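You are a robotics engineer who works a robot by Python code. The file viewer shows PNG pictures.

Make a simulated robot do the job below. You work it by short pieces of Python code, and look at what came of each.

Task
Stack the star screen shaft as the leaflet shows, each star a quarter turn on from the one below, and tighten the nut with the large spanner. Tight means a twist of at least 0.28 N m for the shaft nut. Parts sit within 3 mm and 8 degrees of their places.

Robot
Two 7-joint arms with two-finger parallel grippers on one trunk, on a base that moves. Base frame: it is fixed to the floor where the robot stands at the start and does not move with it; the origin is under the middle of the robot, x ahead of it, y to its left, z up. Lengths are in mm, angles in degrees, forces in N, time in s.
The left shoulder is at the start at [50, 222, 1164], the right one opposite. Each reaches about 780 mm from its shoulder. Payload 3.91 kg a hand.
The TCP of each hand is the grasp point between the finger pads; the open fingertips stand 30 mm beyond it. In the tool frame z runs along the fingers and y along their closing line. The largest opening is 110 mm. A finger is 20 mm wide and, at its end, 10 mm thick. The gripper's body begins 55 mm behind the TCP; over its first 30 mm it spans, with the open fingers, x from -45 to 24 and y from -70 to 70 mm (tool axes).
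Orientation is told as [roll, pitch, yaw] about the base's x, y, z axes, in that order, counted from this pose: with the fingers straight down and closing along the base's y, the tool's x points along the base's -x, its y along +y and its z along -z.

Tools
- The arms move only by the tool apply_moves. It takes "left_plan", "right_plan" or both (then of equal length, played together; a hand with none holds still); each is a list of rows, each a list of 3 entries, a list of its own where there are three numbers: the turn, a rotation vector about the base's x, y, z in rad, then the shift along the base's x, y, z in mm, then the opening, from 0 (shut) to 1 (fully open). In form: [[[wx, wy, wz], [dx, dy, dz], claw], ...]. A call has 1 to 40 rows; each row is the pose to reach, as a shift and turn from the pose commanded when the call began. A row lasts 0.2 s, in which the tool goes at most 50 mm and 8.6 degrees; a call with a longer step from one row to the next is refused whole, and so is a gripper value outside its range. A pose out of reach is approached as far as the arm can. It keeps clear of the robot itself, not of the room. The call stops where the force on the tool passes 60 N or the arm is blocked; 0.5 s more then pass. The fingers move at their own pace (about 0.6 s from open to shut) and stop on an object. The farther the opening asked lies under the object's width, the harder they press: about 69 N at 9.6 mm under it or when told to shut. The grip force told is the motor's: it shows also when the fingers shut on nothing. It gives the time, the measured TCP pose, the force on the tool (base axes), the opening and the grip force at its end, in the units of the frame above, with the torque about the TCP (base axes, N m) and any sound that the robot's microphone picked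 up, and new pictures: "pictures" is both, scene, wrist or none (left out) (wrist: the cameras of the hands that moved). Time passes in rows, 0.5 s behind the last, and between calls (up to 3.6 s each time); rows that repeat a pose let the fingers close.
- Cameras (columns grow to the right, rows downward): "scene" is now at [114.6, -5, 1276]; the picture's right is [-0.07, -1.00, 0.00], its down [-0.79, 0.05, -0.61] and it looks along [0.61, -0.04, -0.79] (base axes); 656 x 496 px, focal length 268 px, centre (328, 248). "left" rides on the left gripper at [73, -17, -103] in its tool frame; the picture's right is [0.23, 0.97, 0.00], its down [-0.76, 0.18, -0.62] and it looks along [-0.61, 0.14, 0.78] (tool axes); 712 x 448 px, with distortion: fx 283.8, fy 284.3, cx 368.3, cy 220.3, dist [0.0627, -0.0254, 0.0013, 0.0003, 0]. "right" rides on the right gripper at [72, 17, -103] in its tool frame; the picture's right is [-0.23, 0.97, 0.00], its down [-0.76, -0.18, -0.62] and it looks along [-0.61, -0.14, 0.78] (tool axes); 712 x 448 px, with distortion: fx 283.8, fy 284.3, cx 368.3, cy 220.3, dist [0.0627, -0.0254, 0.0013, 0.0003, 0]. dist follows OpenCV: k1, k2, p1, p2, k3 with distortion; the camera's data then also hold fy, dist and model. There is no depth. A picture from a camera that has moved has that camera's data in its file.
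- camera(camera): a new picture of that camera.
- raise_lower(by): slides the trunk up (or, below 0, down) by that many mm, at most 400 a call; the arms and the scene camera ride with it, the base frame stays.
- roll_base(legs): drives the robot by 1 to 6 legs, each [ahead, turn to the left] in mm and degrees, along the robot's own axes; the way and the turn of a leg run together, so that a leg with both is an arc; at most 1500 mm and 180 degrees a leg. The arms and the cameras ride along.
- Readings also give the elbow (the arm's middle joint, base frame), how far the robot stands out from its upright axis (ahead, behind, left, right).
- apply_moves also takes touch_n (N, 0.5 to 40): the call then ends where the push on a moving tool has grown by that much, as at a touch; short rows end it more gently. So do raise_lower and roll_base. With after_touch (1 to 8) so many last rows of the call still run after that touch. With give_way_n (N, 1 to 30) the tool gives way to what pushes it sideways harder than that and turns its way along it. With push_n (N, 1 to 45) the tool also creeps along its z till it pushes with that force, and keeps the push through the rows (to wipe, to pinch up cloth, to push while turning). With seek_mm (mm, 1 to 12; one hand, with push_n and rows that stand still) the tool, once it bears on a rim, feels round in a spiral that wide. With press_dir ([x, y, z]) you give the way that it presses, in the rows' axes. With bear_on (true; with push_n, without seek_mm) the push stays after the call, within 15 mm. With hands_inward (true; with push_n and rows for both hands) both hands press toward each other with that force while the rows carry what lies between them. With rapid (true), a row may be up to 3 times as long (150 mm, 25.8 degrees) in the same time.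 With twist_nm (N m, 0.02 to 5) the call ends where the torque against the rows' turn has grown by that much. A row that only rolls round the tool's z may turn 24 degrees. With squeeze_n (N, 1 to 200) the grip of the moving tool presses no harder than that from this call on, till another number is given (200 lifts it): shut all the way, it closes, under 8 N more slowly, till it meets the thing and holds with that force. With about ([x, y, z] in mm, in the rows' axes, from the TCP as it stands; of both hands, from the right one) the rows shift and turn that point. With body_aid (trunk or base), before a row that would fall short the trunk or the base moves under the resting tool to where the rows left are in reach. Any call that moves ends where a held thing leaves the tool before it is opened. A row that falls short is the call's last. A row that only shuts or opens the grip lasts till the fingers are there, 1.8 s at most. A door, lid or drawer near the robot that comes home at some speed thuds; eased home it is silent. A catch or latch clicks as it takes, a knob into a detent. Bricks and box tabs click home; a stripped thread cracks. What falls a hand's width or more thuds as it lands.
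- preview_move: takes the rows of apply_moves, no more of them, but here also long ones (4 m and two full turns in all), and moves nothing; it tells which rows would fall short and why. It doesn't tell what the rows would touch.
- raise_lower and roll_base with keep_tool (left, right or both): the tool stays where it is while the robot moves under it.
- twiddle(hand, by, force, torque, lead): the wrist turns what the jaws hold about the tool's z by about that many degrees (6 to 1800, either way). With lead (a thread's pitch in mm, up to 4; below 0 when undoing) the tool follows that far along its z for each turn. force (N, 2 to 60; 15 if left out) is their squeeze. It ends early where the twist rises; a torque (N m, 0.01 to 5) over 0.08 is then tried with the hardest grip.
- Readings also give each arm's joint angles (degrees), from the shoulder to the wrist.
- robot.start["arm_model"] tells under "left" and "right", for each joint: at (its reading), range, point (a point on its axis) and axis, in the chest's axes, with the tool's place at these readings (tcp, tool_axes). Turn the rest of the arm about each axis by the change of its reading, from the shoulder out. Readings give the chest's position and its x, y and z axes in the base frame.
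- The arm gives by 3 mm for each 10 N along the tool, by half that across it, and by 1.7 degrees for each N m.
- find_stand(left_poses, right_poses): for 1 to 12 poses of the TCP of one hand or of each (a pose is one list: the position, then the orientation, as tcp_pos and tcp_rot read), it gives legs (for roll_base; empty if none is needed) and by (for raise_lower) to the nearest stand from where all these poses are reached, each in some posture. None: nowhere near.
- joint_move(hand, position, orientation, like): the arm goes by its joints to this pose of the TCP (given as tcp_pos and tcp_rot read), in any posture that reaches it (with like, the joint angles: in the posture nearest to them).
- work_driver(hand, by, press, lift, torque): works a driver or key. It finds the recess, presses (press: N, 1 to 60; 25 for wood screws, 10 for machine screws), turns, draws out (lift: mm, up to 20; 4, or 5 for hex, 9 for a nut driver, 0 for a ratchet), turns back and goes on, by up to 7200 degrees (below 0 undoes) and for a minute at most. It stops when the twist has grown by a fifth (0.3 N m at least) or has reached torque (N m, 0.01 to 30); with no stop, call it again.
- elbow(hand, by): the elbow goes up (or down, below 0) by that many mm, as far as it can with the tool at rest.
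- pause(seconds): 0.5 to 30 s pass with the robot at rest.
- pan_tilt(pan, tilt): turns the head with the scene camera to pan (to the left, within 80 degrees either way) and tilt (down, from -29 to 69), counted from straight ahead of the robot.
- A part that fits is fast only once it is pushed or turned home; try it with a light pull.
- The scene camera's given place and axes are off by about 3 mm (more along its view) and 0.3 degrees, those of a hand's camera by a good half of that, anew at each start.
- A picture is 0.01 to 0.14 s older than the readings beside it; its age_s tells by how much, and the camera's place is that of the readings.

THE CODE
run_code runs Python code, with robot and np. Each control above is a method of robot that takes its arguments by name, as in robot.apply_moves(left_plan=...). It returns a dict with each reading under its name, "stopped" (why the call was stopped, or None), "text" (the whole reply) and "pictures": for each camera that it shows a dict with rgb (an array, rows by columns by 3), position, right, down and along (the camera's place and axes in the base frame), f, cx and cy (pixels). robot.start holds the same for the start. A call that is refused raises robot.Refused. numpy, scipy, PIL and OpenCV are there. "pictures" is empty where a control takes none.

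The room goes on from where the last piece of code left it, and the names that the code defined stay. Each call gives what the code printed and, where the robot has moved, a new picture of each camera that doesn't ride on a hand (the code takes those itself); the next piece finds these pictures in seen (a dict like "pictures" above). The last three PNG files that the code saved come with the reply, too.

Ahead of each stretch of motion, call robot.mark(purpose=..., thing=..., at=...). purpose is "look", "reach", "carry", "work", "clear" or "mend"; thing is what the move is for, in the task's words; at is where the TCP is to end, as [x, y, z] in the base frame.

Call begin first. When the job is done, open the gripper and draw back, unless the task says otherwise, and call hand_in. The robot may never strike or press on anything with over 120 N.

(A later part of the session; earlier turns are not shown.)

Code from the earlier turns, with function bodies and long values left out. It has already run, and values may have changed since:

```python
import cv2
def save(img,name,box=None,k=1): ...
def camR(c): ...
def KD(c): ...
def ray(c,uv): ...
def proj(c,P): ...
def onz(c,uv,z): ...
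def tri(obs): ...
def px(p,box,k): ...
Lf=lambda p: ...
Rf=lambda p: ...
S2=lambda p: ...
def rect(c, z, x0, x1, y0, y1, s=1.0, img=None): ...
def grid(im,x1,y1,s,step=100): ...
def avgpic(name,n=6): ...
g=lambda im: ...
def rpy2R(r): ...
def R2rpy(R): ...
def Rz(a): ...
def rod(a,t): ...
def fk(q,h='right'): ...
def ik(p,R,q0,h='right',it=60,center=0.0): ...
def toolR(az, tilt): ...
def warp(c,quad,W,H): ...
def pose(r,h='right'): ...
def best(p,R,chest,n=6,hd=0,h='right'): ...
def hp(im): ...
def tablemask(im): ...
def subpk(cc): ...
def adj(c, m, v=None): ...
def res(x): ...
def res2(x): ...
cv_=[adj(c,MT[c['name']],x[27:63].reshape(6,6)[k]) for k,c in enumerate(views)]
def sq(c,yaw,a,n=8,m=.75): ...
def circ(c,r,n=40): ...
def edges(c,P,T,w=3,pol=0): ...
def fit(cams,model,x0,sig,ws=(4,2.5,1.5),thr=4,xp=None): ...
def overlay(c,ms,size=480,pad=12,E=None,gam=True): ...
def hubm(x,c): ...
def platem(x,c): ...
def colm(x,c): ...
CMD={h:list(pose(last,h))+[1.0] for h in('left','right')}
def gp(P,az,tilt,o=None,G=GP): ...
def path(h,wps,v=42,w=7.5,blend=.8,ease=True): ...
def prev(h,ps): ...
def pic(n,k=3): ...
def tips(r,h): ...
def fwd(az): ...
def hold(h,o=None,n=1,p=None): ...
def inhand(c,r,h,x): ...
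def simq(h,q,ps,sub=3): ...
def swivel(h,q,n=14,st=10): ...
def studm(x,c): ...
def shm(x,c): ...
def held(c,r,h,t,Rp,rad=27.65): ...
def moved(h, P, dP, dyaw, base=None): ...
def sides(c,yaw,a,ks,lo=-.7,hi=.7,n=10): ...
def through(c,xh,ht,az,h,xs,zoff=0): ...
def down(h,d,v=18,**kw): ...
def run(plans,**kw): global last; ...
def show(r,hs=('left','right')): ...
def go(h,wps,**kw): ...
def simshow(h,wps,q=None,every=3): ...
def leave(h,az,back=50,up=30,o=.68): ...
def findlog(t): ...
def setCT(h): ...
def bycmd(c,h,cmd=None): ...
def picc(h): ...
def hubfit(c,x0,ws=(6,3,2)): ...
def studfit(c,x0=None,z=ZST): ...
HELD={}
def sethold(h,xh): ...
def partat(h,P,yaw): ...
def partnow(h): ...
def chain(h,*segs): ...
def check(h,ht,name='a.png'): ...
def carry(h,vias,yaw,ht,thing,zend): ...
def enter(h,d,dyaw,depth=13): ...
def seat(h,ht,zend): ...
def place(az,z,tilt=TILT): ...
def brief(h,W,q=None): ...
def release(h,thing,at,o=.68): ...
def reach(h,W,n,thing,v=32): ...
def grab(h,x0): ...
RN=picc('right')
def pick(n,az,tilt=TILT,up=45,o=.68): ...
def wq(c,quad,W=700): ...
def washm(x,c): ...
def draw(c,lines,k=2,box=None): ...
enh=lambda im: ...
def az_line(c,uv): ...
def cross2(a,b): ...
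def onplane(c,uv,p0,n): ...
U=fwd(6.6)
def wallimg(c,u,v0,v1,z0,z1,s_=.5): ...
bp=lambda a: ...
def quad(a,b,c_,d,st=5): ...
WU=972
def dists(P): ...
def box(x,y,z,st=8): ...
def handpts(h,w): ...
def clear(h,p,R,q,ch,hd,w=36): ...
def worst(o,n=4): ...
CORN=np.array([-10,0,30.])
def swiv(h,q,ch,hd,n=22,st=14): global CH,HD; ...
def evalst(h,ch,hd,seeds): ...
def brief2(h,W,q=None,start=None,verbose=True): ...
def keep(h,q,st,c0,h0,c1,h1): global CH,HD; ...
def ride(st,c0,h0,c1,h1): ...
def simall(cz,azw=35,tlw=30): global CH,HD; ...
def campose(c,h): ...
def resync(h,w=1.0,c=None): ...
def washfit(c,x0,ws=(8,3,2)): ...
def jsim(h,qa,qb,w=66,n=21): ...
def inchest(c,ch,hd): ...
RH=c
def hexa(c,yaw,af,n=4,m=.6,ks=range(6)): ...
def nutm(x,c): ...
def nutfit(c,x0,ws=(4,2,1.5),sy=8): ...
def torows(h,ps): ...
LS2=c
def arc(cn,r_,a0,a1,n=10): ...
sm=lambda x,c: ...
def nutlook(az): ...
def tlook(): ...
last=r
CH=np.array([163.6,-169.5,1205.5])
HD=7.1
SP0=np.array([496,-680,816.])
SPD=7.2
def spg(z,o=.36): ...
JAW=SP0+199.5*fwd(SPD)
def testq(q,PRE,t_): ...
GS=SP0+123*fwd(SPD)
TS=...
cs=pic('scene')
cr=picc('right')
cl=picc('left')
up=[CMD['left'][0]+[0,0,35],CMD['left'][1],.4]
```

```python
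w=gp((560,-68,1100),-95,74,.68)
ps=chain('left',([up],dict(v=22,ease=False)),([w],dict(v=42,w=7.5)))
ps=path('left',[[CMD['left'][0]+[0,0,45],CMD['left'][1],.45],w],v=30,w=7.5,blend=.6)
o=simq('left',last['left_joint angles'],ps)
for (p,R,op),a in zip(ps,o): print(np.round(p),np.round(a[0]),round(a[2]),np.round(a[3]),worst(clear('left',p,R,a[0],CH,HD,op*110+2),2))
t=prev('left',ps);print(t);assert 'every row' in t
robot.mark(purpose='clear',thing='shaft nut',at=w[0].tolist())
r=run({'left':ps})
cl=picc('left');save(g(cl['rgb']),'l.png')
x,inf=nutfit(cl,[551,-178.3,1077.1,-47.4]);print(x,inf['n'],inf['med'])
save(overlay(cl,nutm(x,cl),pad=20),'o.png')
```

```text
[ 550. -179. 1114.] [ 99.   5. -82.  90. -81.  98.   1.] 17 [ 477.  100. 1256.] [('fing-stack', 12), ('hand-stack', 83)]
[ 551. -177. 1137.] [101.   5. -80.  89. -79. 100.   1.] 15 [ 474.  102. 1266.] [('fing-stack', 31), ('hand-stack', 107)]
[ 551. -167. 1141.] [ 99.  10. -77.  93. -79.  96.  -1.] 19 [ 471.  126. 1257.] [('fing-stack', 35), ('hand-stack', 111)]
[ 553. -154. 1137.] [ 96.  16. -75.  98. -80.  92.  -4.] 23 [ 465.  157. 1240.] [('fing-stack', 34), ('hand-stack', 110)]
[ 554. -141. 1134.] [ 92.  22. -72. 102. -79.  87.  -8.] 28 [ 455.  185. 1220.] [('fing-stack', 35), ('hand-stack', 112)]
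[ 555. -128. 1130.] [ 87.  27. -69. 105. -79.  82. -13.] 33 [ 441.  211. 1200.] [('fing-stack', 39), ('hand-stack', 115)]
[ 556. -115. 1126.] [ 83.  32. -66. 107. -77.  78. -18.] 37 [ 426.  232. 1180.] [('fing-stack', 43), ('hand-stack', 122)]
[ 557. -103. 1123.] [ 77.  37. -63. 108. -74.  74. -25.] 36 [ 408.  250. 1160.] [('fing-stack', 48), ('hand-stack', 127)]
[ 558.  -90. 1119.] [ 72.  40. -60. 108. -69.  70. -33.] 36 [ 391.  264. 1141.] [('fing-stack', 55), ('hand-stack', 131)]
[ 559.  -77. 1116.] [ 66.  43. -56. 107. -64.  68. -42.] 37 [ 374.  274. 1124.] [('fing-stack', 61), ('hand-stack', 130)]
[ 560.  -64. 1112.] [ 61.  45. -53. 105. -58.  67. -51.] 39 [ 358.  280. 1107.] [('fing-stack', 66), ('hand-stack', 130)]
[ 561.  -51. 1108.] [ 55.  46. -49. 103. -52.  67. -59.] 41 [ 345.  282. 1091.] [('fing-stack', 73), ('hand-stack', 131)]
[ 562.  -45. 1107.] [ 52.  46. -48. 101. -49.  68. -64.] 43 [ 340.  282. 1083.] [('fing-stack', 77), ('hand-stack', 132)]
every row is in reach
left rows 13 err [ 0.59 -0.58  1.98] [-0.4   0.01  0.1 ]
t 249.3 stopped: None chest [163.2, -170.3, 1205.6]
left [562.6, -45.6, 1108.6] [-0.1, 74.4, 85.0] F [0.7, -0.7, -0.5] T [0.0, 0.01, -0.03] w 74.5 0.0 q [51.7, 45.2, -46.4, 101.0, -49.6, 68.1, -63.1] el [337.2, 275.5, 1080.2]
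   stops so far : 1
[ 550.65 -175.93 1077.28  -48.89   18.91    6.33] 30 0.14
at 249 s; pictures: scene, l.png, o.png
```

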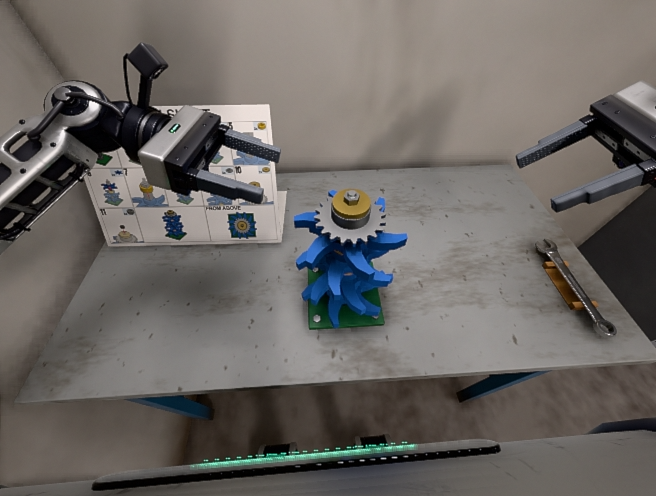

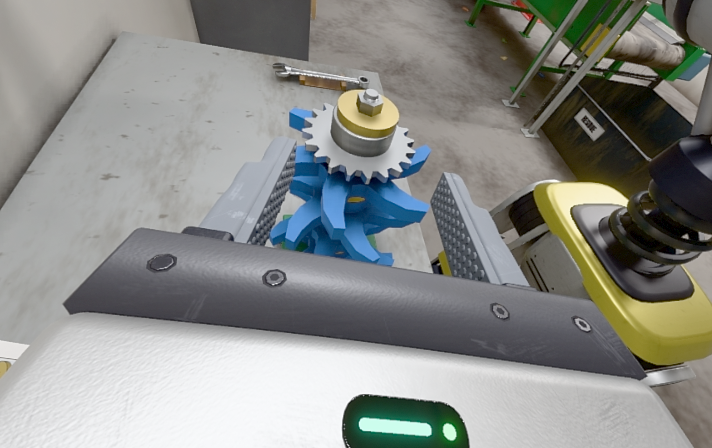

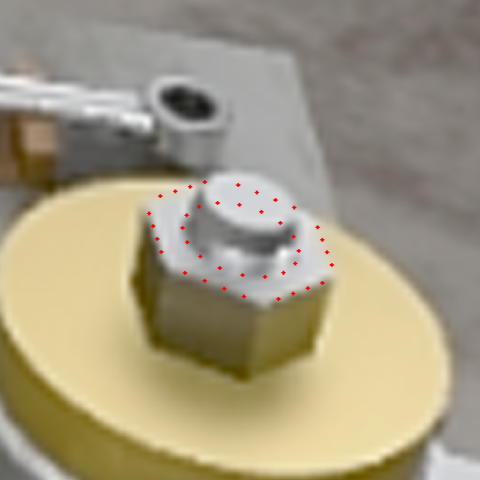

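```python
LN=cl;SN=pic('scene')
print(GS,SPD,TS,SP0,JAW)
W=[gp([660,-540,980],60,40,.5,CORN),spg(865,.45)]
ps=path('right',W,v=42,w=7.5,blend=1.5)
o=simq('right',last['right_joint angles'],ps)
for (p,R,op),a in zip(ps,o): print(np.round(p),np.round(a[0]),round(a[1],1),round(a[2]),np.round(a[3]),worst(clear('right',p,R,a[0],CH,HD,op*110+2),2))
print(prev('right',ps))
print(prev('right',ps+[spg(835),spg(806.5)]))
```

```text
[ 618.03 -664.58  816.  ] 7.2 35 [ 496. -680.  816.] [ 693.93 -655.    816.  ]
[ 574. -442. 1107.] [ 69.  88. -65. 101. -39.  79. -76.] 0.0 36 [ 307. -675. 1203.] [('fing-stack', 169), ('hand-stack', 249)]
[ 590. -464. 1088.] [ 67.  89. -66.  99. -42.  75. -75.] 0.0 40 [ 302. -676. 1204.] [('fing-stack', 176), ('hand-stack', 253)]
[ 606. -485. 1068.] [ 66.  89. -68.  97. -45.  72. -73.] 0.0 43 [ 300. -676. 1204.] [('fing-stack', 187), ('hand-stack', 256)]
[ 622. -507. 1049.] [ 65.  89. -69.  94. -48.  68. -71.] 0.0 47 [ 300. -676. 1203.] [('fing-stack', 205), ('hand-stack', 260)]
[ 636. -528. 1029.] [ 64.  89. -70.  92. -51.  64. -68.] 0.0 51 [ 301. -676. 1201.] [('fing-stack', 225), ('hand-table', 251)]
[ 644. -547. 1011.] [ 62.  90. -71.  91. -53.  59. -65.] 0.0 53 [ 299. -676. 1202.] [('hand-table', 235), ('fing-stack', 246)]
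[ 646. -565.  995.] [ 60.  91. -73.  91. -55.  53. -61.] 0.0 53 [ 293. -678. 1204.] [('hand-table', 220), ('fing-stack', 263)]
[ 642. -581.  979.] [ 59.  93. -75.  92. -56.  47. -56.] 0.0 52 [ 283. -679. 1208.] [('hand-table', 205), ('fing-stack', 278)]
[ 636. -596.  964.] [ 57.  95. -77.  94. -57.  41. -51.] 0.0 50 [ 275. -680. 1213.] [('hand-table', 190), ('arm-table', 273)]
[ 630. -612.  949.] [ 55.  96. -79.  95. -60.  35. -45.] 0.0 49 [ 269. -681. 1216.] [('hand-table', 176), ('arm-table', 260)]
[ 624. -627.  933.] [ 52.  97. -80.  96. -64.  30. -37.] 0.0 48 [ 266. -681. 1219.] [('hand-table', 161), ('arm-table', 246)]
[ 618. -643.  918.] [ 50.  98. -81.  96. -70.  25. -27.] 0.0 48 [ 265. -681. 1221.] [('hand-table', 147), ('arm-table', 232)]
[ 612. -658.  903.] [ 47.  97. -81.  96. -78.  20. -13.] 0.0 48 [ 266. -681. 1221.] [('hand-table', 132), ('arm-table', 218)]
[ 609. -666.  895.] [ 45.  97. -81.  96. -84.  19.  -5.] 0.0 48 [ 267. -681. 1220.] [('hand-table', 125), ('arm-table', 211)]
every row is in reach
every row is in reach
at 249 s; pictures: scene
```

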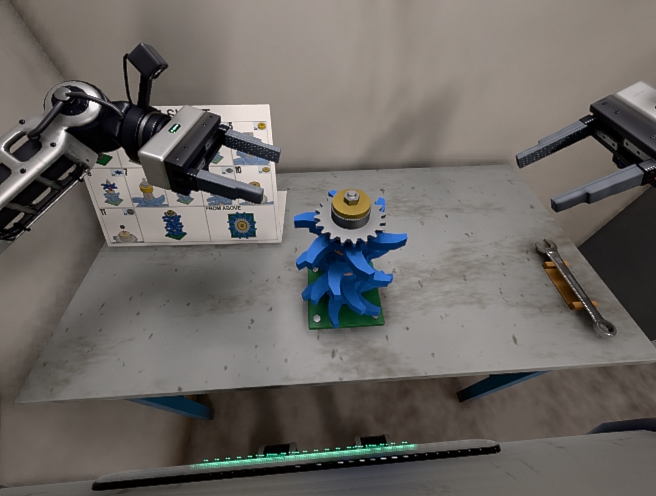

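```python
W=[gp([645,-550,985],58,42,.5,CORN),spg(860,.42)]
ps=path('right',W,v=42,w=7.5,blend=1.5)
t=prev('right',ps);assert 'every row' in t,t
robot.mark(purpose='reach',thing='large spanner',at=spg(806.5)[0].tolist())
r=run({'right':ps})
cr=picc('right');RS1=cr;save(g(cr['rgb']),'r.png',k=1.5)
save(g(rect(cr,818,560,730,-715,-605,5)),'rr.png')
```

```text
right rows 14 err [-1.49  0.01 -1.81] [-0.03  0.2   0.  ]
t 252.7 stopped: None chest [163.1, -170.2, 1205.6]
right [607.6, -665.7, 888.5] [0.0, 34.8, -172.8] F [0.2, 0.3, 0.4] T [0.01, -0.04, 0.0] w 45.7 0.2 q [38.2, 96.9, -76.1, 95.0, -82.5, 17.3, -6.1] el [273.6, -677.1, 1223.8]
   stops so far : 1
at 253 s; pictures: scene, r.png, rr.png
```

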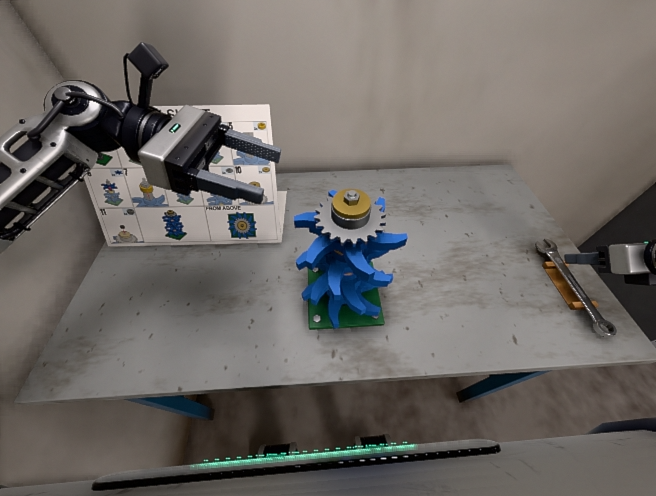

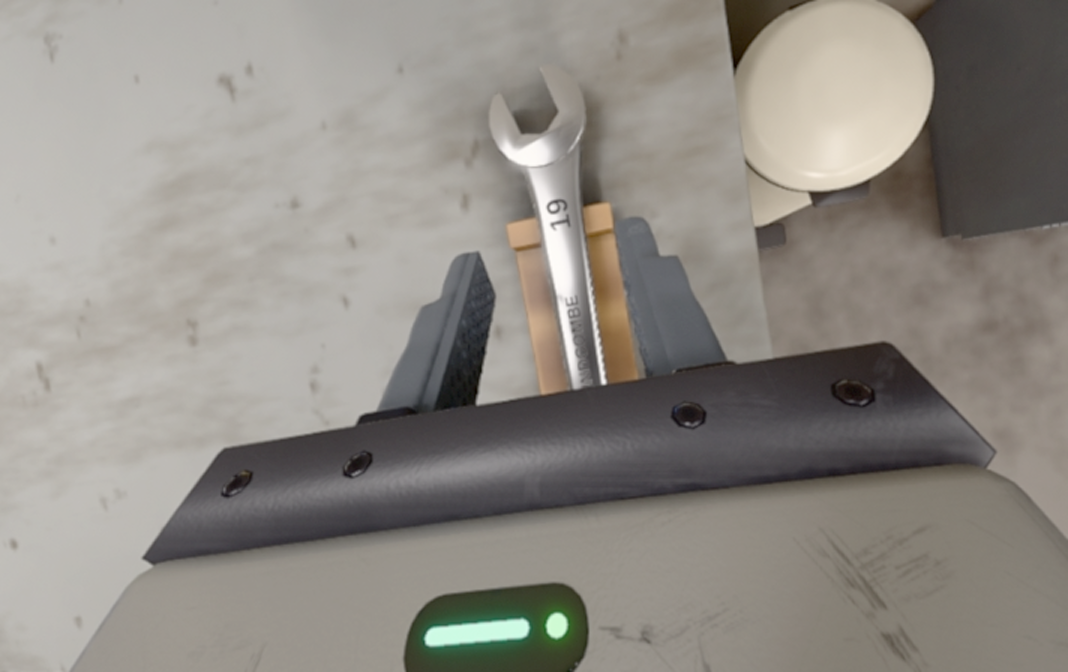

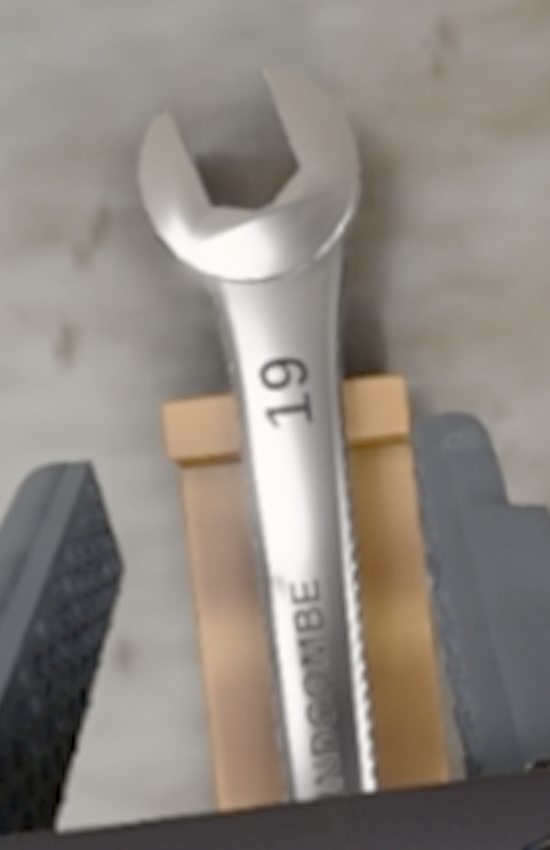

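```python
resync('right',.8)
cr=picc('right');RS1=cr
def gr(c,z,x0,x1,y0,y1,s,step=10,gam=True):
    im=rect(c,z,x0,x1,y0,y1,s);im=np.ascontiguousarray(g(im) if gam else im)
    for x in np.arange(np.ceil(x0/step)*step,x1,step):
        v=int((x1-x)*s);cv2.line(im,(0,v),(14,v),(255,0,0),1);cv2.putText(im,str(int(x)),(16,v+4),0,.35,(255,0,0),1)
        for y in np.arange(np.ceil(y0/step)*step,y1,step): cv2.circle(im,(int((y1-y)*s),v),1,(255,0,0),-1)
    for y in np.arange(np.ceil(y0/step)*step,y1,step):
        u=int((y1-y)*s);cv2.putText(im,str(int(y)),(u-16,12),0,.33,(255,0,0),1)
    return im
print(type(RH),type(LS2),[np.round(c['position']) for c in cv_])
cs=pic('scene')
V=[cr,SN,LN,RH,LS2]+list(cv_)
for c in V: print(np.round(c['position']),np.round(proj(c,np.array([[694,-655,818.]]))),round(np.linalg.norm(np.array(c['position'])-[694,-655,818])))
save(np.hstack([gr(c,818,560,730,-700,-620,4) for c in V[:5]]),'a.png')
save(gr(cr,818,660,725,-690,-625,13,5),'b.png')
```

```text
resync right [-1.05 -0.26 -1.25] [0.01 0.25 0.03]
<class 'dict'> <class 'dict'> [array([ 113.,   -7., 1276.]), array([ 357.,   64., 1335.]), array([ 220., -261., 1325.]), array([ 272., -172., 1277.]), array([ 504.,  -69., 1335.]), array([ 412., -409., 1325.])]
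[ 611. -684. 1016.] [[357.  77.]] 217
[ 277. -162. 1319.] [[546. 245.]] 817
[ 586.   32. 1203.] [[280.  66.]] 795
[ 417. -656. 1166.] [[635. 162.]] 445
[ 584.  -82. 1271.] [[254.  38.]] 739
[ 113.   -7. 1276.] [[546. 169.]] 984
[ 357.   64. 1335.] [[-66. 111.]] 948
[ 220. -261. 1325.] [[261. 265.]] 798
[ 272. -172. 1277.] [[554. 233.]] 789
[ 504.  -69. 1335.] [[-49. -15.]] 804
[ 412. -409. 1325.] [[263. 183.]] 630
at 253 s; pictures: a.png, b.png
```

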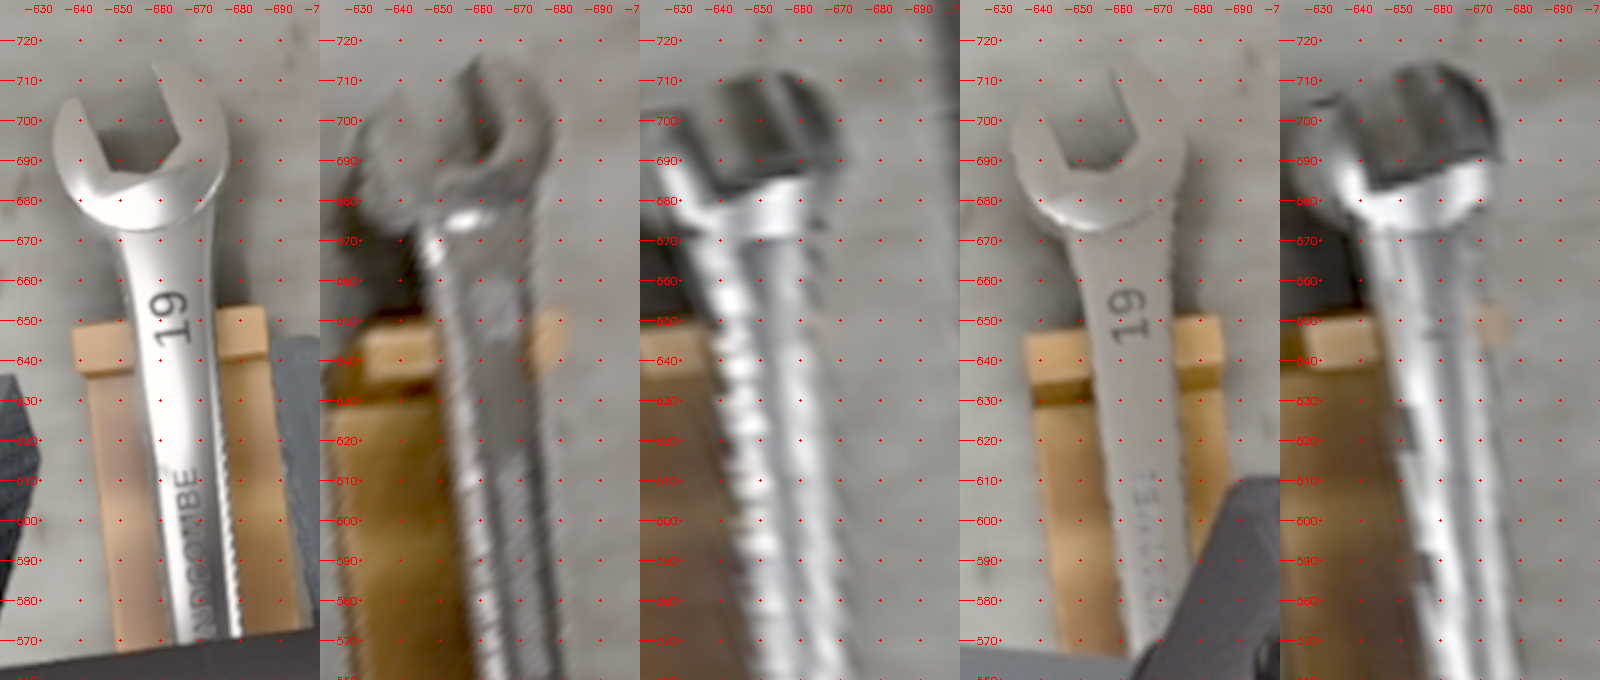

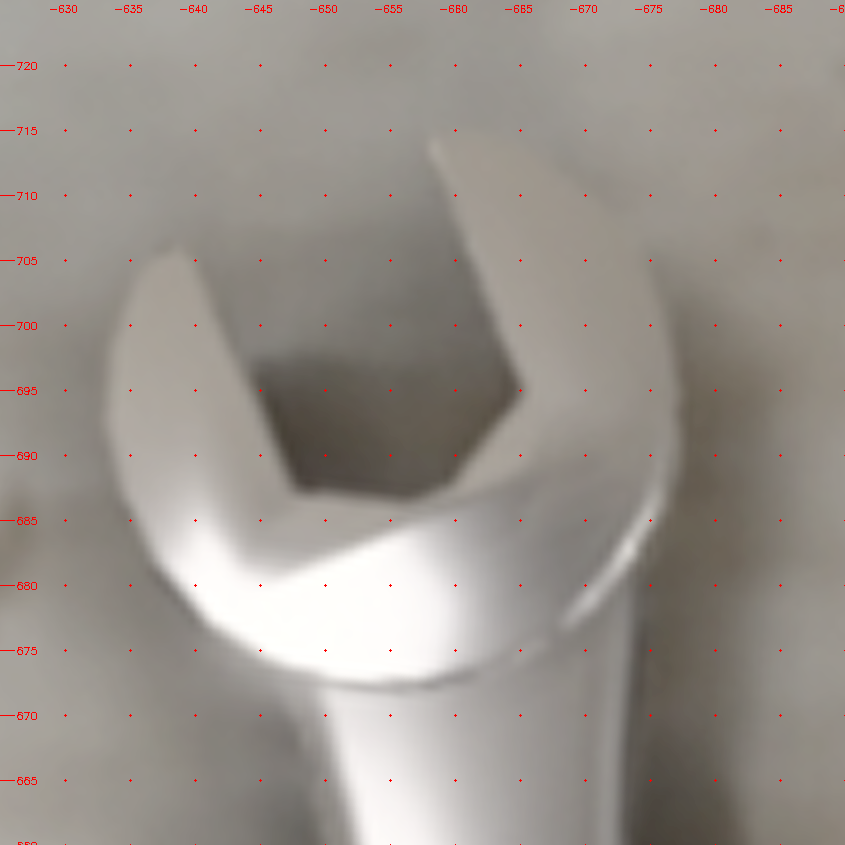

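```python
def rrect(c,P0,az,z,u0,u1,v0,v1,s,img=None):
    us=u1-(np.arange(int((u1-u0)*s))+.5)/s;vs=v1-(np.arange(int((v1-v0)*s))+.5)/s
    Uu,Vv=np.meshgrid(us,vs,indexing='ij')
    P=np.array([P0[0],P0[1],z])+Uu.reshape(-1,1)*fwd(az)+Vv.reshape(-1,1)*fwd(az+90)
    uv=proj(c,P).reshape(Uu.shape+(2,)).astype(np.float32)
    return cv2.remap(c['rgb'] if img is None else img,uv[...,0],uv[...,1],cv2.INTER_CUBIC)
def rgr(c,P0,az,z,u0,u1,v0,v1,s,step=5,gam=False):
    im=rrect(c,P0,az,z,u0,u1,v0,v1,s);im=np.ascontiguousarray(g(im) if gam else im)
    for x in np.arange(np.ceil(u0/step)*step,u1,step):
        v=int((u1-x)*s);cv2.putText(im,str(int(x)),(2,v+4),0,.35,(255,0,0),1)
        for y in np.arange(np.ceil(v0/step)*step,v1,step): cv2.circle(im,(int((v1-y)*s),v),1,(255,0,0) if y else (0,0,255),-1)
    for y in np.arange(np.ceil(v0/step)*step,v1,step):
        u=int((v1-y)*s);cv2.putText(im,str(int(y)),(u-8,12),0,.33,(255,0,0),1)
    return im
save(np.hstack([rgr(c,[621,-665.8],6.5,817,-55,100,-30,30,7) for c in (cr,RH)]),'a.png')
```

```text
at 253 s; pictures: a.png
```

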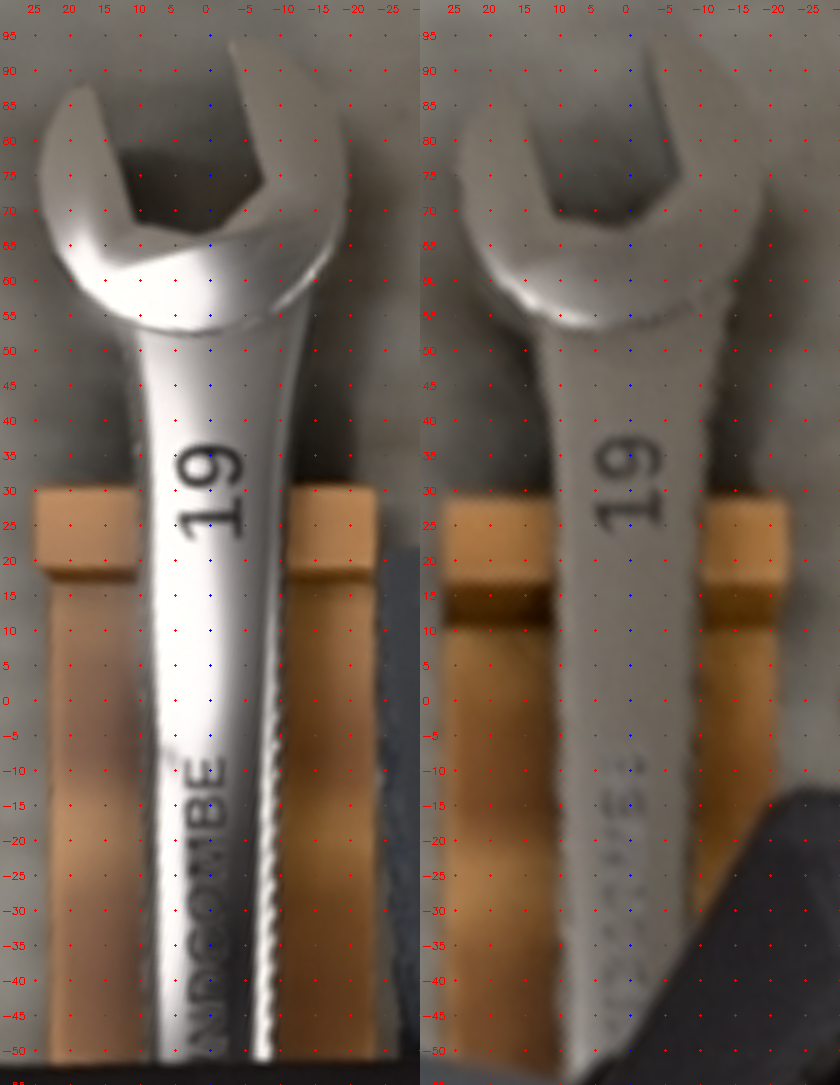

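```python
GS=np.array([620,-665.9,816]);SPD=6.4;TS=34
r=go('right',[spg(807,.36)],v=18)
cr=picc('right');RS2=cr;save(g(cr['rgb']),'r.png',k=1.5)
p1,R1=campose(pic('right',1),'right');print(p1-CMD['right'][0])
save(np.hstack([rgr(c,[621,-665.8],6.5,z,-55,100,-30,30,6) for c,z in ((RS1,820),(RS2,820),(RS1,812),(RS2,812))]),'a.png')
```

```text
right rows 4 err [1.33 0.05 0.54] [ 0.18 -0.08  0.01]
t 253.9 stopped: None chest [163.2, -170.3, 1205.6]
right [612.9, -666.8, 838.0] [-0.2, 34.1, -173.7] F [-1.4, -0.4, -0.5] T [-0.06, 0.0, 0.0] w 39.6 0.0 q [35.1, 89.7, -78.2, 87.8, -82.9, 12.8, -6.6] el [293.1, -676.5, 1192.9]
   stops so far : 1
[ 1.27 -0.79 -0.71]
at 254 s; pictures: scene, r.png, a.png
```

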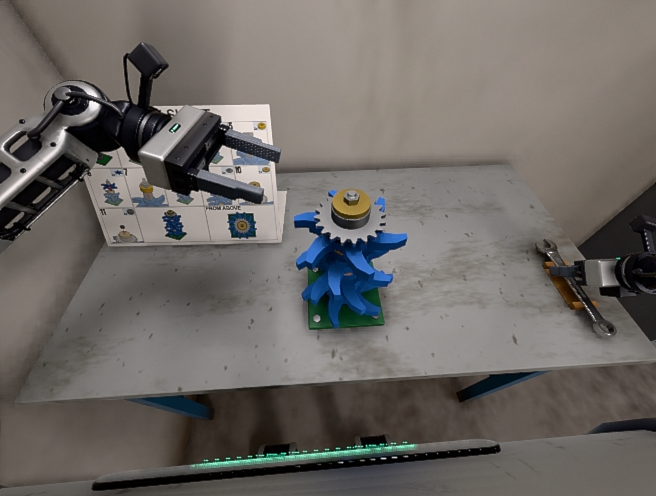

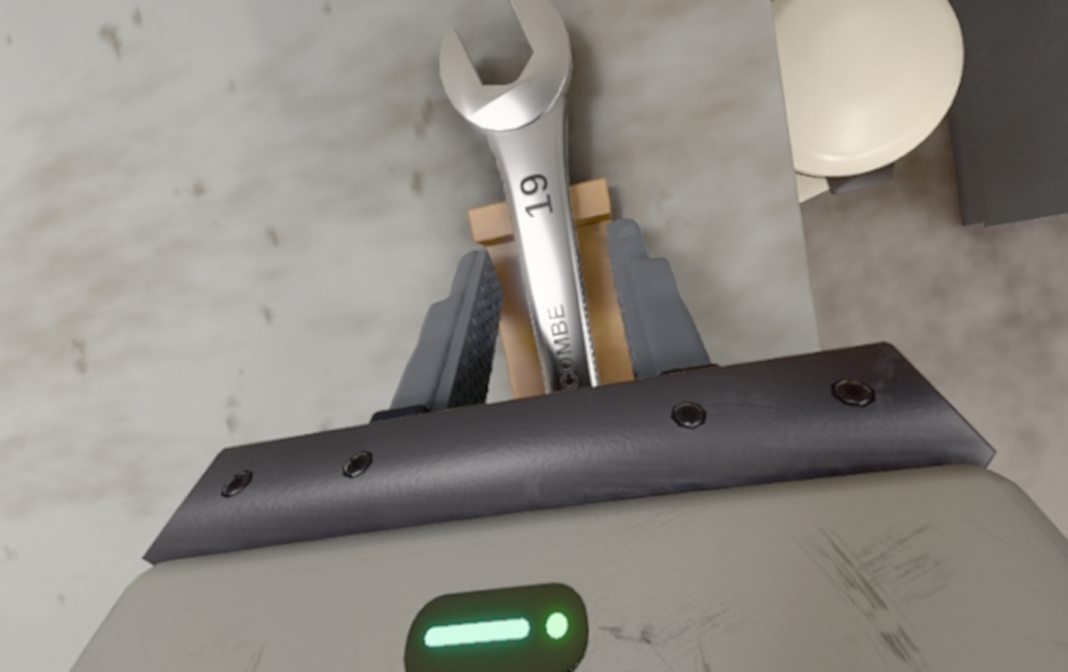

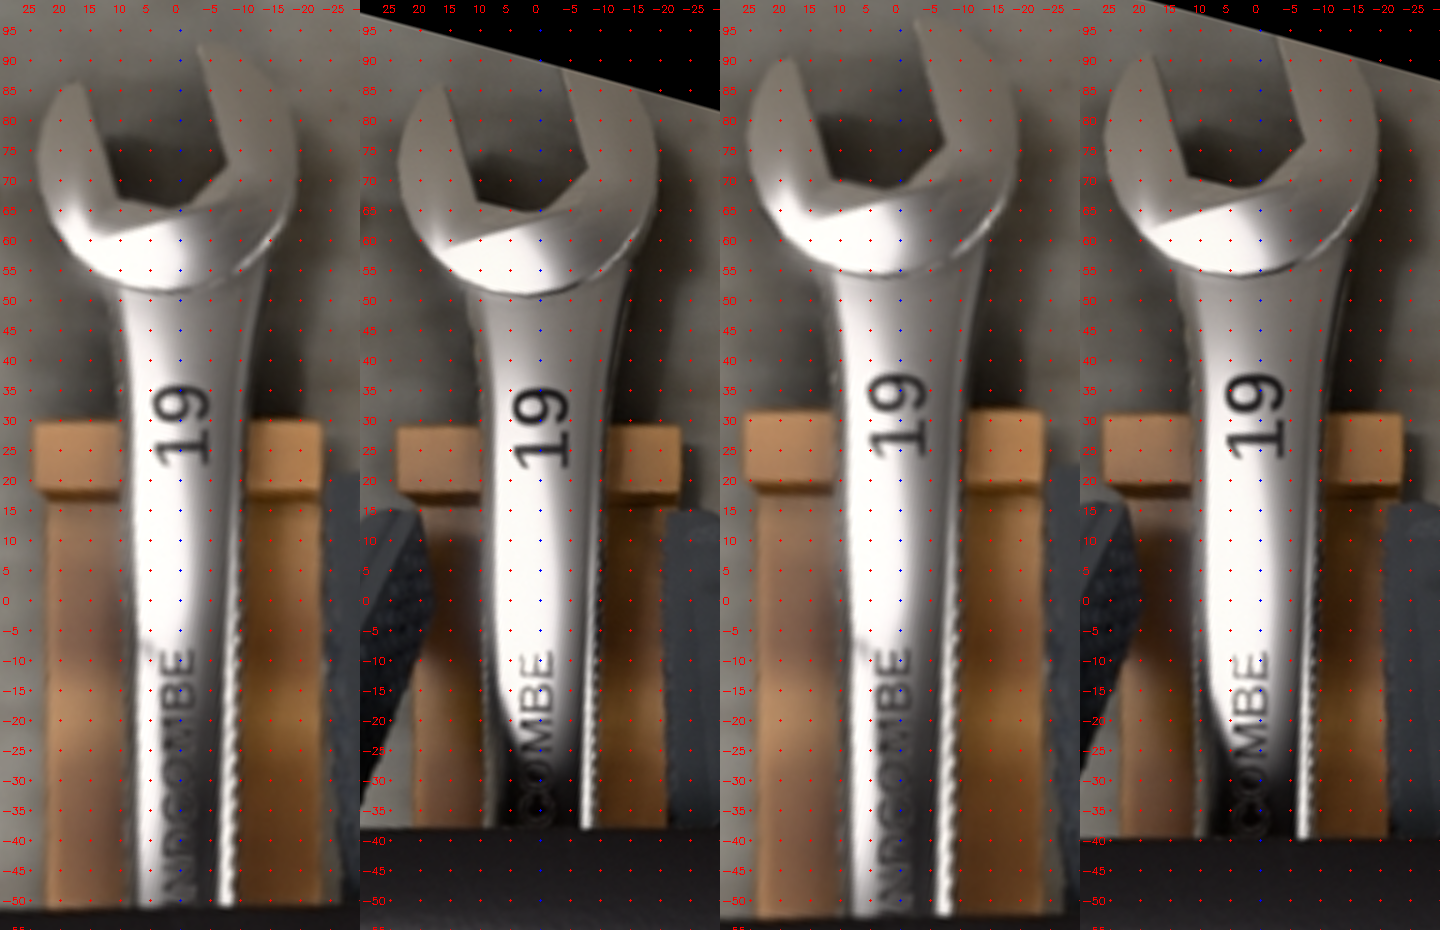

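```python
r=run({'right':hold('right',0)})
cr=picc('right');RS3=cr;GRASP=list(CMD['right']);GRR=r
save(np.hstack([rgr(c,[621,-665.8],6.5,z,-55,100,-30,30,6) for c,z in ((RS2,819),(RS3,819))]),'a.png')
# plan the carry
JS=np.array([621,-665.8,816.])+75.9*fwd(6.5)+3.0*fwd(96.5);print(JS)
sethold('right',np.r_[JS,21.5])
NC=np.array([551.2,-178.5,1072.5]);jd=102.3
W=[[CMD['right'][0]+[0,0,50],CMD['right'][1],0],partat('right',[640,-400,1050],70),partat('right',NC-45*fwd(jd)+[0,0,8],jd),partat('right',NC,jd),partat('right',NC,jd-15),partat('right',NC,jd-30),partat('right',NC,jd-45),partat('right',NC,jd-60)]
brief2('right',W)
```

```text
right rows 1 err [ 0.93 -0.25  0.94] [ 0.18 -0.08 -0.09]
t 254.5 stopped: None chest [163.1, -170.3, 1205.6]
right [612.5, -667.1, 838.4] [-0.2, 34.1, -173.8] F [1.3, 0.2, -0.6] T [-0.01, -0.02, -0.02] w 20.2 68.7 q [35.1, 89.8, -78.2, 87.9, -82.9, 12.8, -6.6] el [293.1, -676.5, 1192.9]
   left_mean force : [0.06, 0.2, 0.09]
   right_mean force : [-0.24, 0.17, -0.43]
   stops so far : 1
[ 696.07 -654.23  816.  ]
[ 612. -667.  887.] [ 38.  96. -75.  94. -85.  19.  -3.] err 0.0 m 50 el [ 275. -680. 1218.] [('hand-table', 80), ('arm-table', 167), ('arm-stack', 282)]
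[ 593. -472. 1071.] [ 54.  96. -52. 117. -69.  60. -30.] err 0.0 m 27 el [ 270. -680. 1226.] [('hand-table', 128), ('fing-stack', 186), ('hand-stack', 213)]
[ 560. -308. 1102.] [ 63.  67. -48. 122. -74.  80. -27.] err 0.0 m 22 el [ 397. -634. 1159.] [('fing-stack', 64), ('hand-stack', 145), ('arm-stack', 243)]
[ 550. -264. 1094.] [ 65.  59. -51. 125. -80.  79. -18.] err 0.0 m 19 el [ 425. -611. 1147.] [('fing-stack', 31), ('hand-stack', 108), ('arm-stack', 207)]
[ 528. -261. 1094.] [ 65.  63. -51. 135. -89.  76.   4.] err 0.0 m 9 el [ 414. -621. 1154.] [('fing-stack', 31), ('hand-stack', 108), ('arm-stack', 206)]
[ 508. -252. 1094.] [  68.   60.  -53.  144. -100.   80.   30.] err 1.4 m 0 el [ 426. -613. 1156.] [('fing-stack', 31), ('hand-stack', 108), ('arm-stack', 206)]
[ 490. -238. 1094.] [  72.   51.  -57.  144. -109.   91.   57.] err 51.1 m 0 el [ 461. -579. 1154.] [('fing-stack', 31), ('hand-stack', 108), ('arm-stack', 196)]
[ 477. -220. 1094.] [  77.   37.  -64.  144. -115.  107.   82.] err 57.0 m 0 el [ 504. -515. 1158.] [('fing-stack', 31), ('hand-stack', 108), ('arm-stack', 186)]
at 255 s; pictures: scene, a.png
```

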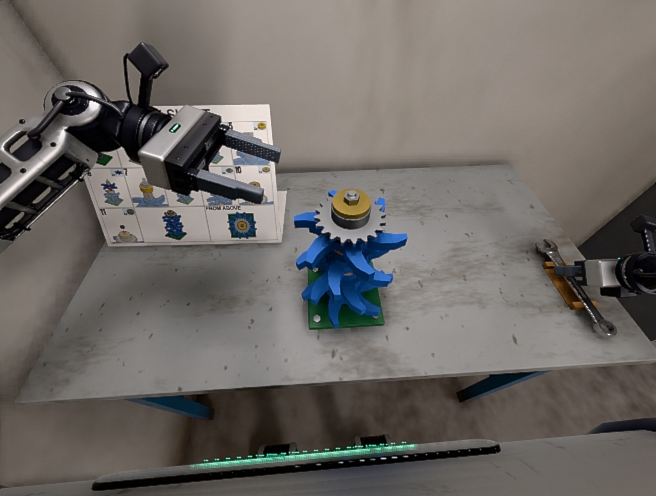

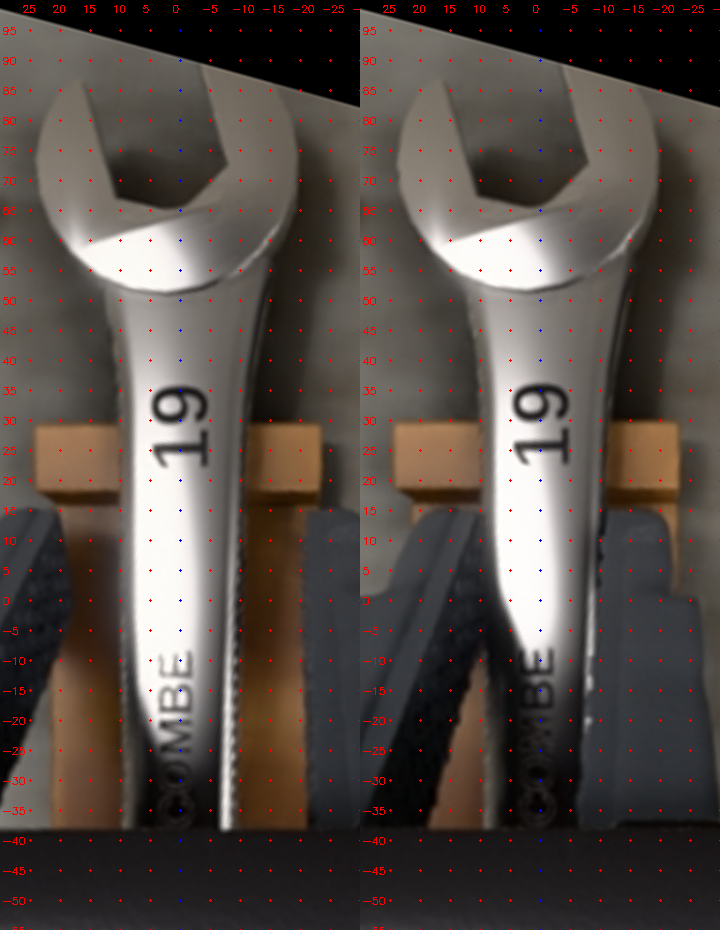

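```python
print([j['range'] for j in robot.start['arm_model']['right']['joints']] if 'joints' in robot.start['arm_model']['right'] else robot.start['arm_model']['right'].keys())
jd=162.3
W=[[CMD['right'][0]+[0,0,50],CMD['right'][1],0],partat('right',[660,-400,1050],85),partat('right',NC-45*fwd(jd)+[0,0,8],jd),partat('right',NC,jd),partat('right',NC,jd-15),partat('right',NC,jd-30),partat('right',NC,jd-45),partat('right',NC,jd-60)]
brief2('right',W)
ps=path('right',W,v=42,w=7.5,blend=1);print(len(ps));print(prev('right',ps))
ps=path('right',W[:3],v=42,w=7.5,blend=1);print(len(ps));print(robot.preview_move(right_plan=torows('right',ps)))
jd=102.3
W=[[CMD['right'][0]+[0,0,50],CMD['right'][1],0],partat('right',[640,-400,1050],70),partat('right',NC-45*fwd(jd)+[0,0,8],jd),partat('right',NC,jd),partat('right',NC,jd-15),partat('right',NC,jd-30),partat('right',NC,jd-45),partat('right',NC,jd-60)]
ps=path('right',W,v=42,w=7.5,blend=1);print(len(ps));print(prev('right',ps))
```

```text
dict_keys(['at', 'range', 'point', 'axis', 'slides', 'tcp', 'tool_axes'])
[ 612. -667.  887.] [ 38.  96. -75.  94. -85.  19.  -3.] err 0.0 m 50 el [ 275. -680. 1218.] [('hand-table', 80), ('arm-table', 167), ('arm-stack', 282)]
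[ 634. -481. 1071.] [ 60.  84. -53. 100. -67.  75. -50.] err 0.0 m 40 el [ 325. -670. 1191.] [('hand-table', 126), ('fing-stack', 202), ('arm-table', 213)]
[ 668. -236. 1102.] [ 82.  24. -62.  60. -74. 115. -95.] err 0.0 m 0 el [ 530. -452. 1178.] [('fing-stack', 64), ('hand-stack', 145), ('arm-stack', 180)]
[ 625. -222. 1094.] [ 78.  28. -60.  76. -71. 111. -85.] err 0.0 m 1 el [ 521. -474. 1159.] [('fing-stack', 31), ('hand-stack', 108), ('arm-stack', 175)]
[ 611. -240. 1094.] [ 74.  37. -58.  88. -70. 103. -70.] err 0.0 m 5 el [ 501. -518. 1149.] [('fing-stack', 31), ('hand-stack', 107), ('arm-stack', 178)]
[ 593. -253. 1094.] [ 71.  46. -56. 101. -70.  94. -54.] err 0.0 m 14 el [ 475. -558. 1145.] [('fing-stack', 31), ('hand-stack', 107), ('arm-stack', 202)]
[ 572. -261. 1094.] [ 69.  54. -54. 113. -73.  85. -38.] err 0.0 m 23 el [ 448. -591. 1148.] [('fing-stack', 31), ('hand-stack', 108), ('arm-stack', 206)]
[ 550. -264. 1094.] [ 67.  60. -54. 125. -79.  77. -19.] err 0.0 m 19 el [ 424. -614. 1154.] [('fing-stack', 31), ('hand-stack', 108), ('arm-stack', 206)]
31
every row is in reach
21
{'stopped': None, 'text': 'every row is in reach', 'every row is in reach': '', 'pictures': {}}
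23
right hand would fall short: row 19, 20, 21, 22, 23 (row 19: joint 4 at its end (1 is at the shoulder); short by 8.0 mm and 5.0 degrees; the last pose is in reach with the trunk moved by -100.0 mm; with body_aid the robot looks for a place from which the rows are in reach)
at 255 s; pictures: scene
```

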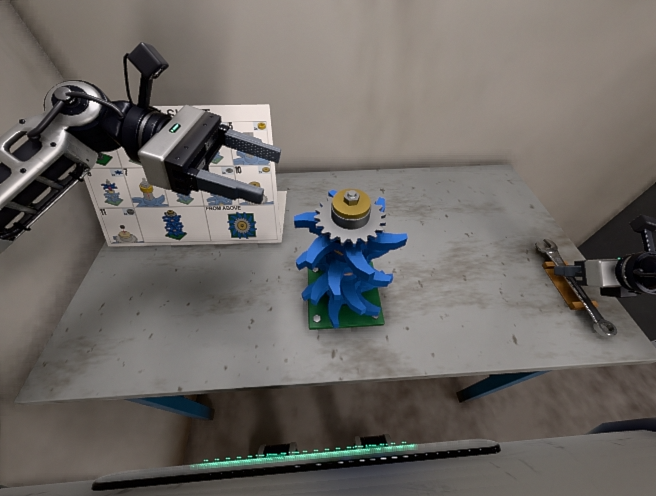

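```python
print(robot.start['arm_model']['right']['range'],WU,U)
CH0=CH.copy();jd=162.3
for dz in (0,70,110,150):
    CH=CH0+[0,0,dz];print('dz',dz)
    st=[CMD['right'][0]+[0,0,dz],CMD['right'][1],0]
    W=[partat('right',[670,-420,1050],80),partat('right',NC-36*fwd(jd)+[0,0,3],jd),partat('right',NC,jd),partat('right',NC,jd-30),partat('right',NC,jd-60),partat('right',NC,jd-80)]
    brief2('right',W,start=st)
    sv=CMD['left'];CMD['left']=[sv[0]+[0,0,dz],sv[1],sv[2]];c=bycmd(LN,'left');CMD['left']=sv
    print('  nut px',proj(c,NC[None]))
CH=CH0
tail=NC-36*fwd(jd)-220*fwd(jd-15);print(tail,WU-tail@U)
```

```text
[[-66.0, 170.0], [-23.0, 147.0], [-147.0, 147.0], [2.0, 144.0], [-164.0, 164.0], [-115.0, 115.0], [-172.0, 172.0]] 972 [0.99 0.11 0.  ]
dz 0
[ 637. -499. 1071.] [ 58.  86. -52.  99. -67.  73. -48.] err 0.0 m 42 el [ 315. -673. 1196.] [('hand-table', 80), ('arm-table', 167), ('fing-stack', 220)]
[ 659. -233. 1097.] [ 81.  25. -61.  64. -73. 114. -93.] err 0.0 m 1 el [ 528. -457. 1171.] [('fing-stack', 55), ('hand-stack', 135), ('arm-stack', 178)]
[ 625. -222. 1094.] [ 78.  28. -60.  76. -71. 111. -85.] err 0.0 m 2 el [ 521. -473. 1158.] [('fing-stack', 31), ('hand-stack', 108), ('arm-stack', 174)]
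[ 593. -253. 1094.] [ 71.  46. -55. 101. -71.  94. -54.] err 0.0 m 6 el [ 475. -558. 1144.] [('fing-stack', 30), ('hand-stack', 106), ('arm-stack', 178)]
[ 550. -264. 1094.] [ 67.  60. -53. 125. -79.  78. -19.] err 0.0 m 19 el [ 424. -613. 1153.] [('fing-stack', 30), ('hand-stack', 106), ('arm-stack', 205)]
[ 521. -258. 1094.] [ 68.  63. -54. 139. -92.  75.  13.] err 0.0 m 5 el [ 414. -623. 1161.] [('fing-stack', 31), ('hand-stack', 107), ('arm-stack', 206)]
  nut px [[368.38 100.76]]
dz 70
[ 637. -499. 1071.] [ 53.  86. -60.  99. -67.  62. -53.] err 0.0 m 45 el [ 315. -672. 1260.] [('hand-table', 146), ('fing-stack', 220), ('arm-table', 233)]
[ 659. -233. 1097.] [ 76.  26. -67.  65. -75. 106. -98.] err 0.0 m 9 el [ 521. -465. 1215.] [('fing-stack', 55), ('hand-stack', 135), ('arm-stack', 206)]
[ 625. -222. 1094.] [ 73.  30. -66.  76. -74. 103. -91.] err 0.0 m 9 el [ 513. -482. 1205.] [('fing-stack', 31), ('hand-stack', 108), ('arm-stack', 197)]
[ 593. -253. 1094.] [ 66.  48. -62. 101. -74.  85. -61.] err 0.0 m 13 el [ 462. -567. 1197.] [('fing-stack', 30), ('hand-stack', 106), ('arm-stack', 199)]
[ 550. -264. 1094.] [ 61.  63. -61. 125. -87.  68. -23.] err 0.0 m 19 el [ 409. -621. 1209.] [('fing-stack', 30), ('hand-stack', 106), ('arm-stack', 205)]
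[ 521. -258. 1094.] [  59.   66.  -63.  139. -105.   65.   11.] err 0.0 m 5 el [ 397. -630. 1212.] [('fing-stack', 31), ('hand-stack', 107), ('arm-stack', 206)]
  nut px [[353.03 163.53]]
dz 110
[ 637. -499. 1071.] [ 51.  84. -64.  97. -67.  56. -57.] err 0.0 m 47 el [ 320. -670. 1292.] [('hand-table', 184), ('fing-stack', 220), ('hand-stack', 246)]
[ 659. -233. 1097.] [  73.   26.  -70.   63.  -76.  102. -102.] err 0.0 m 13 el [ 518. -465. 1242.] [('fing-stack', 55), ('hand-stack', 135), ('arm-stack', 219)]
[ 625. -222. 1094.] [ 70.  30. -70.  75. -75.  99. -94.] err 0.0 m 14 el [ 510. -483. 1232.] [('fing-stack', 31), ('hand-stack', 108), ('arm-stack', 201)]
[ 593. -253. 1094.] [ 63.  48. -66. 100. -76.  81. -64.] err 0.0 m 18 el [ 458. -569. 1227.] [('fing-stack', 30), ('hand-stack', 106), ('arm-stack', 203)]
[ 550. -264. 1094.] [ 57.  63. -66. 124. -91.  62. -26.] err 0.0 m 20 el [ 404. -622. 1240.] [('fing-stack', 30), ('hand-stack', 106), ('arm-stack', 205)]
[ 521. -258. 1094.] [  54.   66.  -67.  138. -113.   60.   10.] err 0.0 m 6 el [ 390. -631. 1241.] [('fing-stack', 31), ('hand-stack', 107), ('arm-stack', 206)]
  nut px [[346.71 189.22]]
dz 150
[ 637. -499. 1071.] [ 48.  82. -67.  94. -66.  51. -61.] err 0.0 m 49 el [ 327. -667. 1320.] [('fing-stack', 220), ('hand-table', 222), ('hand-stack', 246)]
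[ 659. -233. 1097.] [  71.   25.  -73.   61.  -76.   98. -105.] err 0.0 m 17 el [ 516. -461. 1269.] [('fing-stack', 55), ('hand-stack', 135), ('arm-wall', 222)]
[ 625. -222. 1094.] [ 68.  29. -73.  73. -76.  95. -98.] err 0.0 m 18 el [ 507. -480. 1261.] [('fing-stack', 31), ('hand-stack', 108), ('arm-stack', 204)]
[ 593. -253. 1094.] [ 61.  48. -70.  98. -78.  76. -68.] err 0.0 m 22 el [ 454. -567. 1257.] [('fing-stack', 30), ('hand-stack', 106), ('arm-stack', 205)]
[ 550. -264. 1094.] [ 54.  62. -71. 121. -95.  57. -28.] err 0.0 m 23 el [ 402. -620. 1270.] [('fing-stack', 30), ('hand-stack', 106), ('arm-stack', 205)]
[ 521. -258. 1094.] [  50.   65.  -72.  135. -120.   55.    9.] err 0.0 m 9 el [ 386. -629. 1268.] [('fing-stack', 31), ('hand-stack', 107), ('arm-stack', 206)]
  nut px [[341.54 210.17]]
[ 770.63 -308.3  1072.5 ] 241.9138488653307
at 255 s; pictures: none, as the robot has not moved
```

```python
jd=162.3
pre=partat('right',NC-40*fwd(jd)+[0,0,8],jd)
robot.mark(purpose='carry',thing='large spanner',at=pre[0].tolist())
ch0=np.array(last['chest position'])
r=robot.raise_lower(by=70);last=r;show(r)
dz=r['chest position'][2]-ch0[2];print(dz)
CH=CH+[0,0,dz]
for h in CMD: CMD[h]=[CMD[h][0]+[0,0,dz],CMD[h][1],CMD[h][2]];print(h,pose(r,h)[0]-CMD[h][0])
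cr=picc('right');RS4=cr
save(np.hstack([rgr(c,[621,-665.8],6.5,z,-55,100,-30,30,6) for c,z in ((RS3,819),(RS4,819+dz))]),'a.png')
```

```text
t 255.6 stopped: None chest [164.4, -169.6, 1240.7]
left [562.7, -45.9, 1142.6] [0.2, 74.1, 85.1] F [-0.3, -0.5, 0.5] T [-0.02, 0.0, 0.01] w 74.5 0.2 q [52.2, 45.5, -47.1, 101.2, -49.3, 67.7, -63.2] el [341.6, 281.1, 1118.7]
right [611.2, -666.6, 872.4] [-0.2, 34.1, -173.7] F [-0.1, -0.4, -2.3] T [0.01, -0.01, -0.01] w 20.2 68.8 q [35.4, 89.7, -78.6, 87.8, -83.0, 12.7, -6.6] el [293.3, -674.9, 1225.1]
   right hand out of reach, approached as far as the arm can : row 1
   stops so far : 1
35.100000000000136
left [ 0.69 -0.88  0.88]
right [-0.37  0.25 -0.16]
at 256 s; pictures: scene, a.png
```

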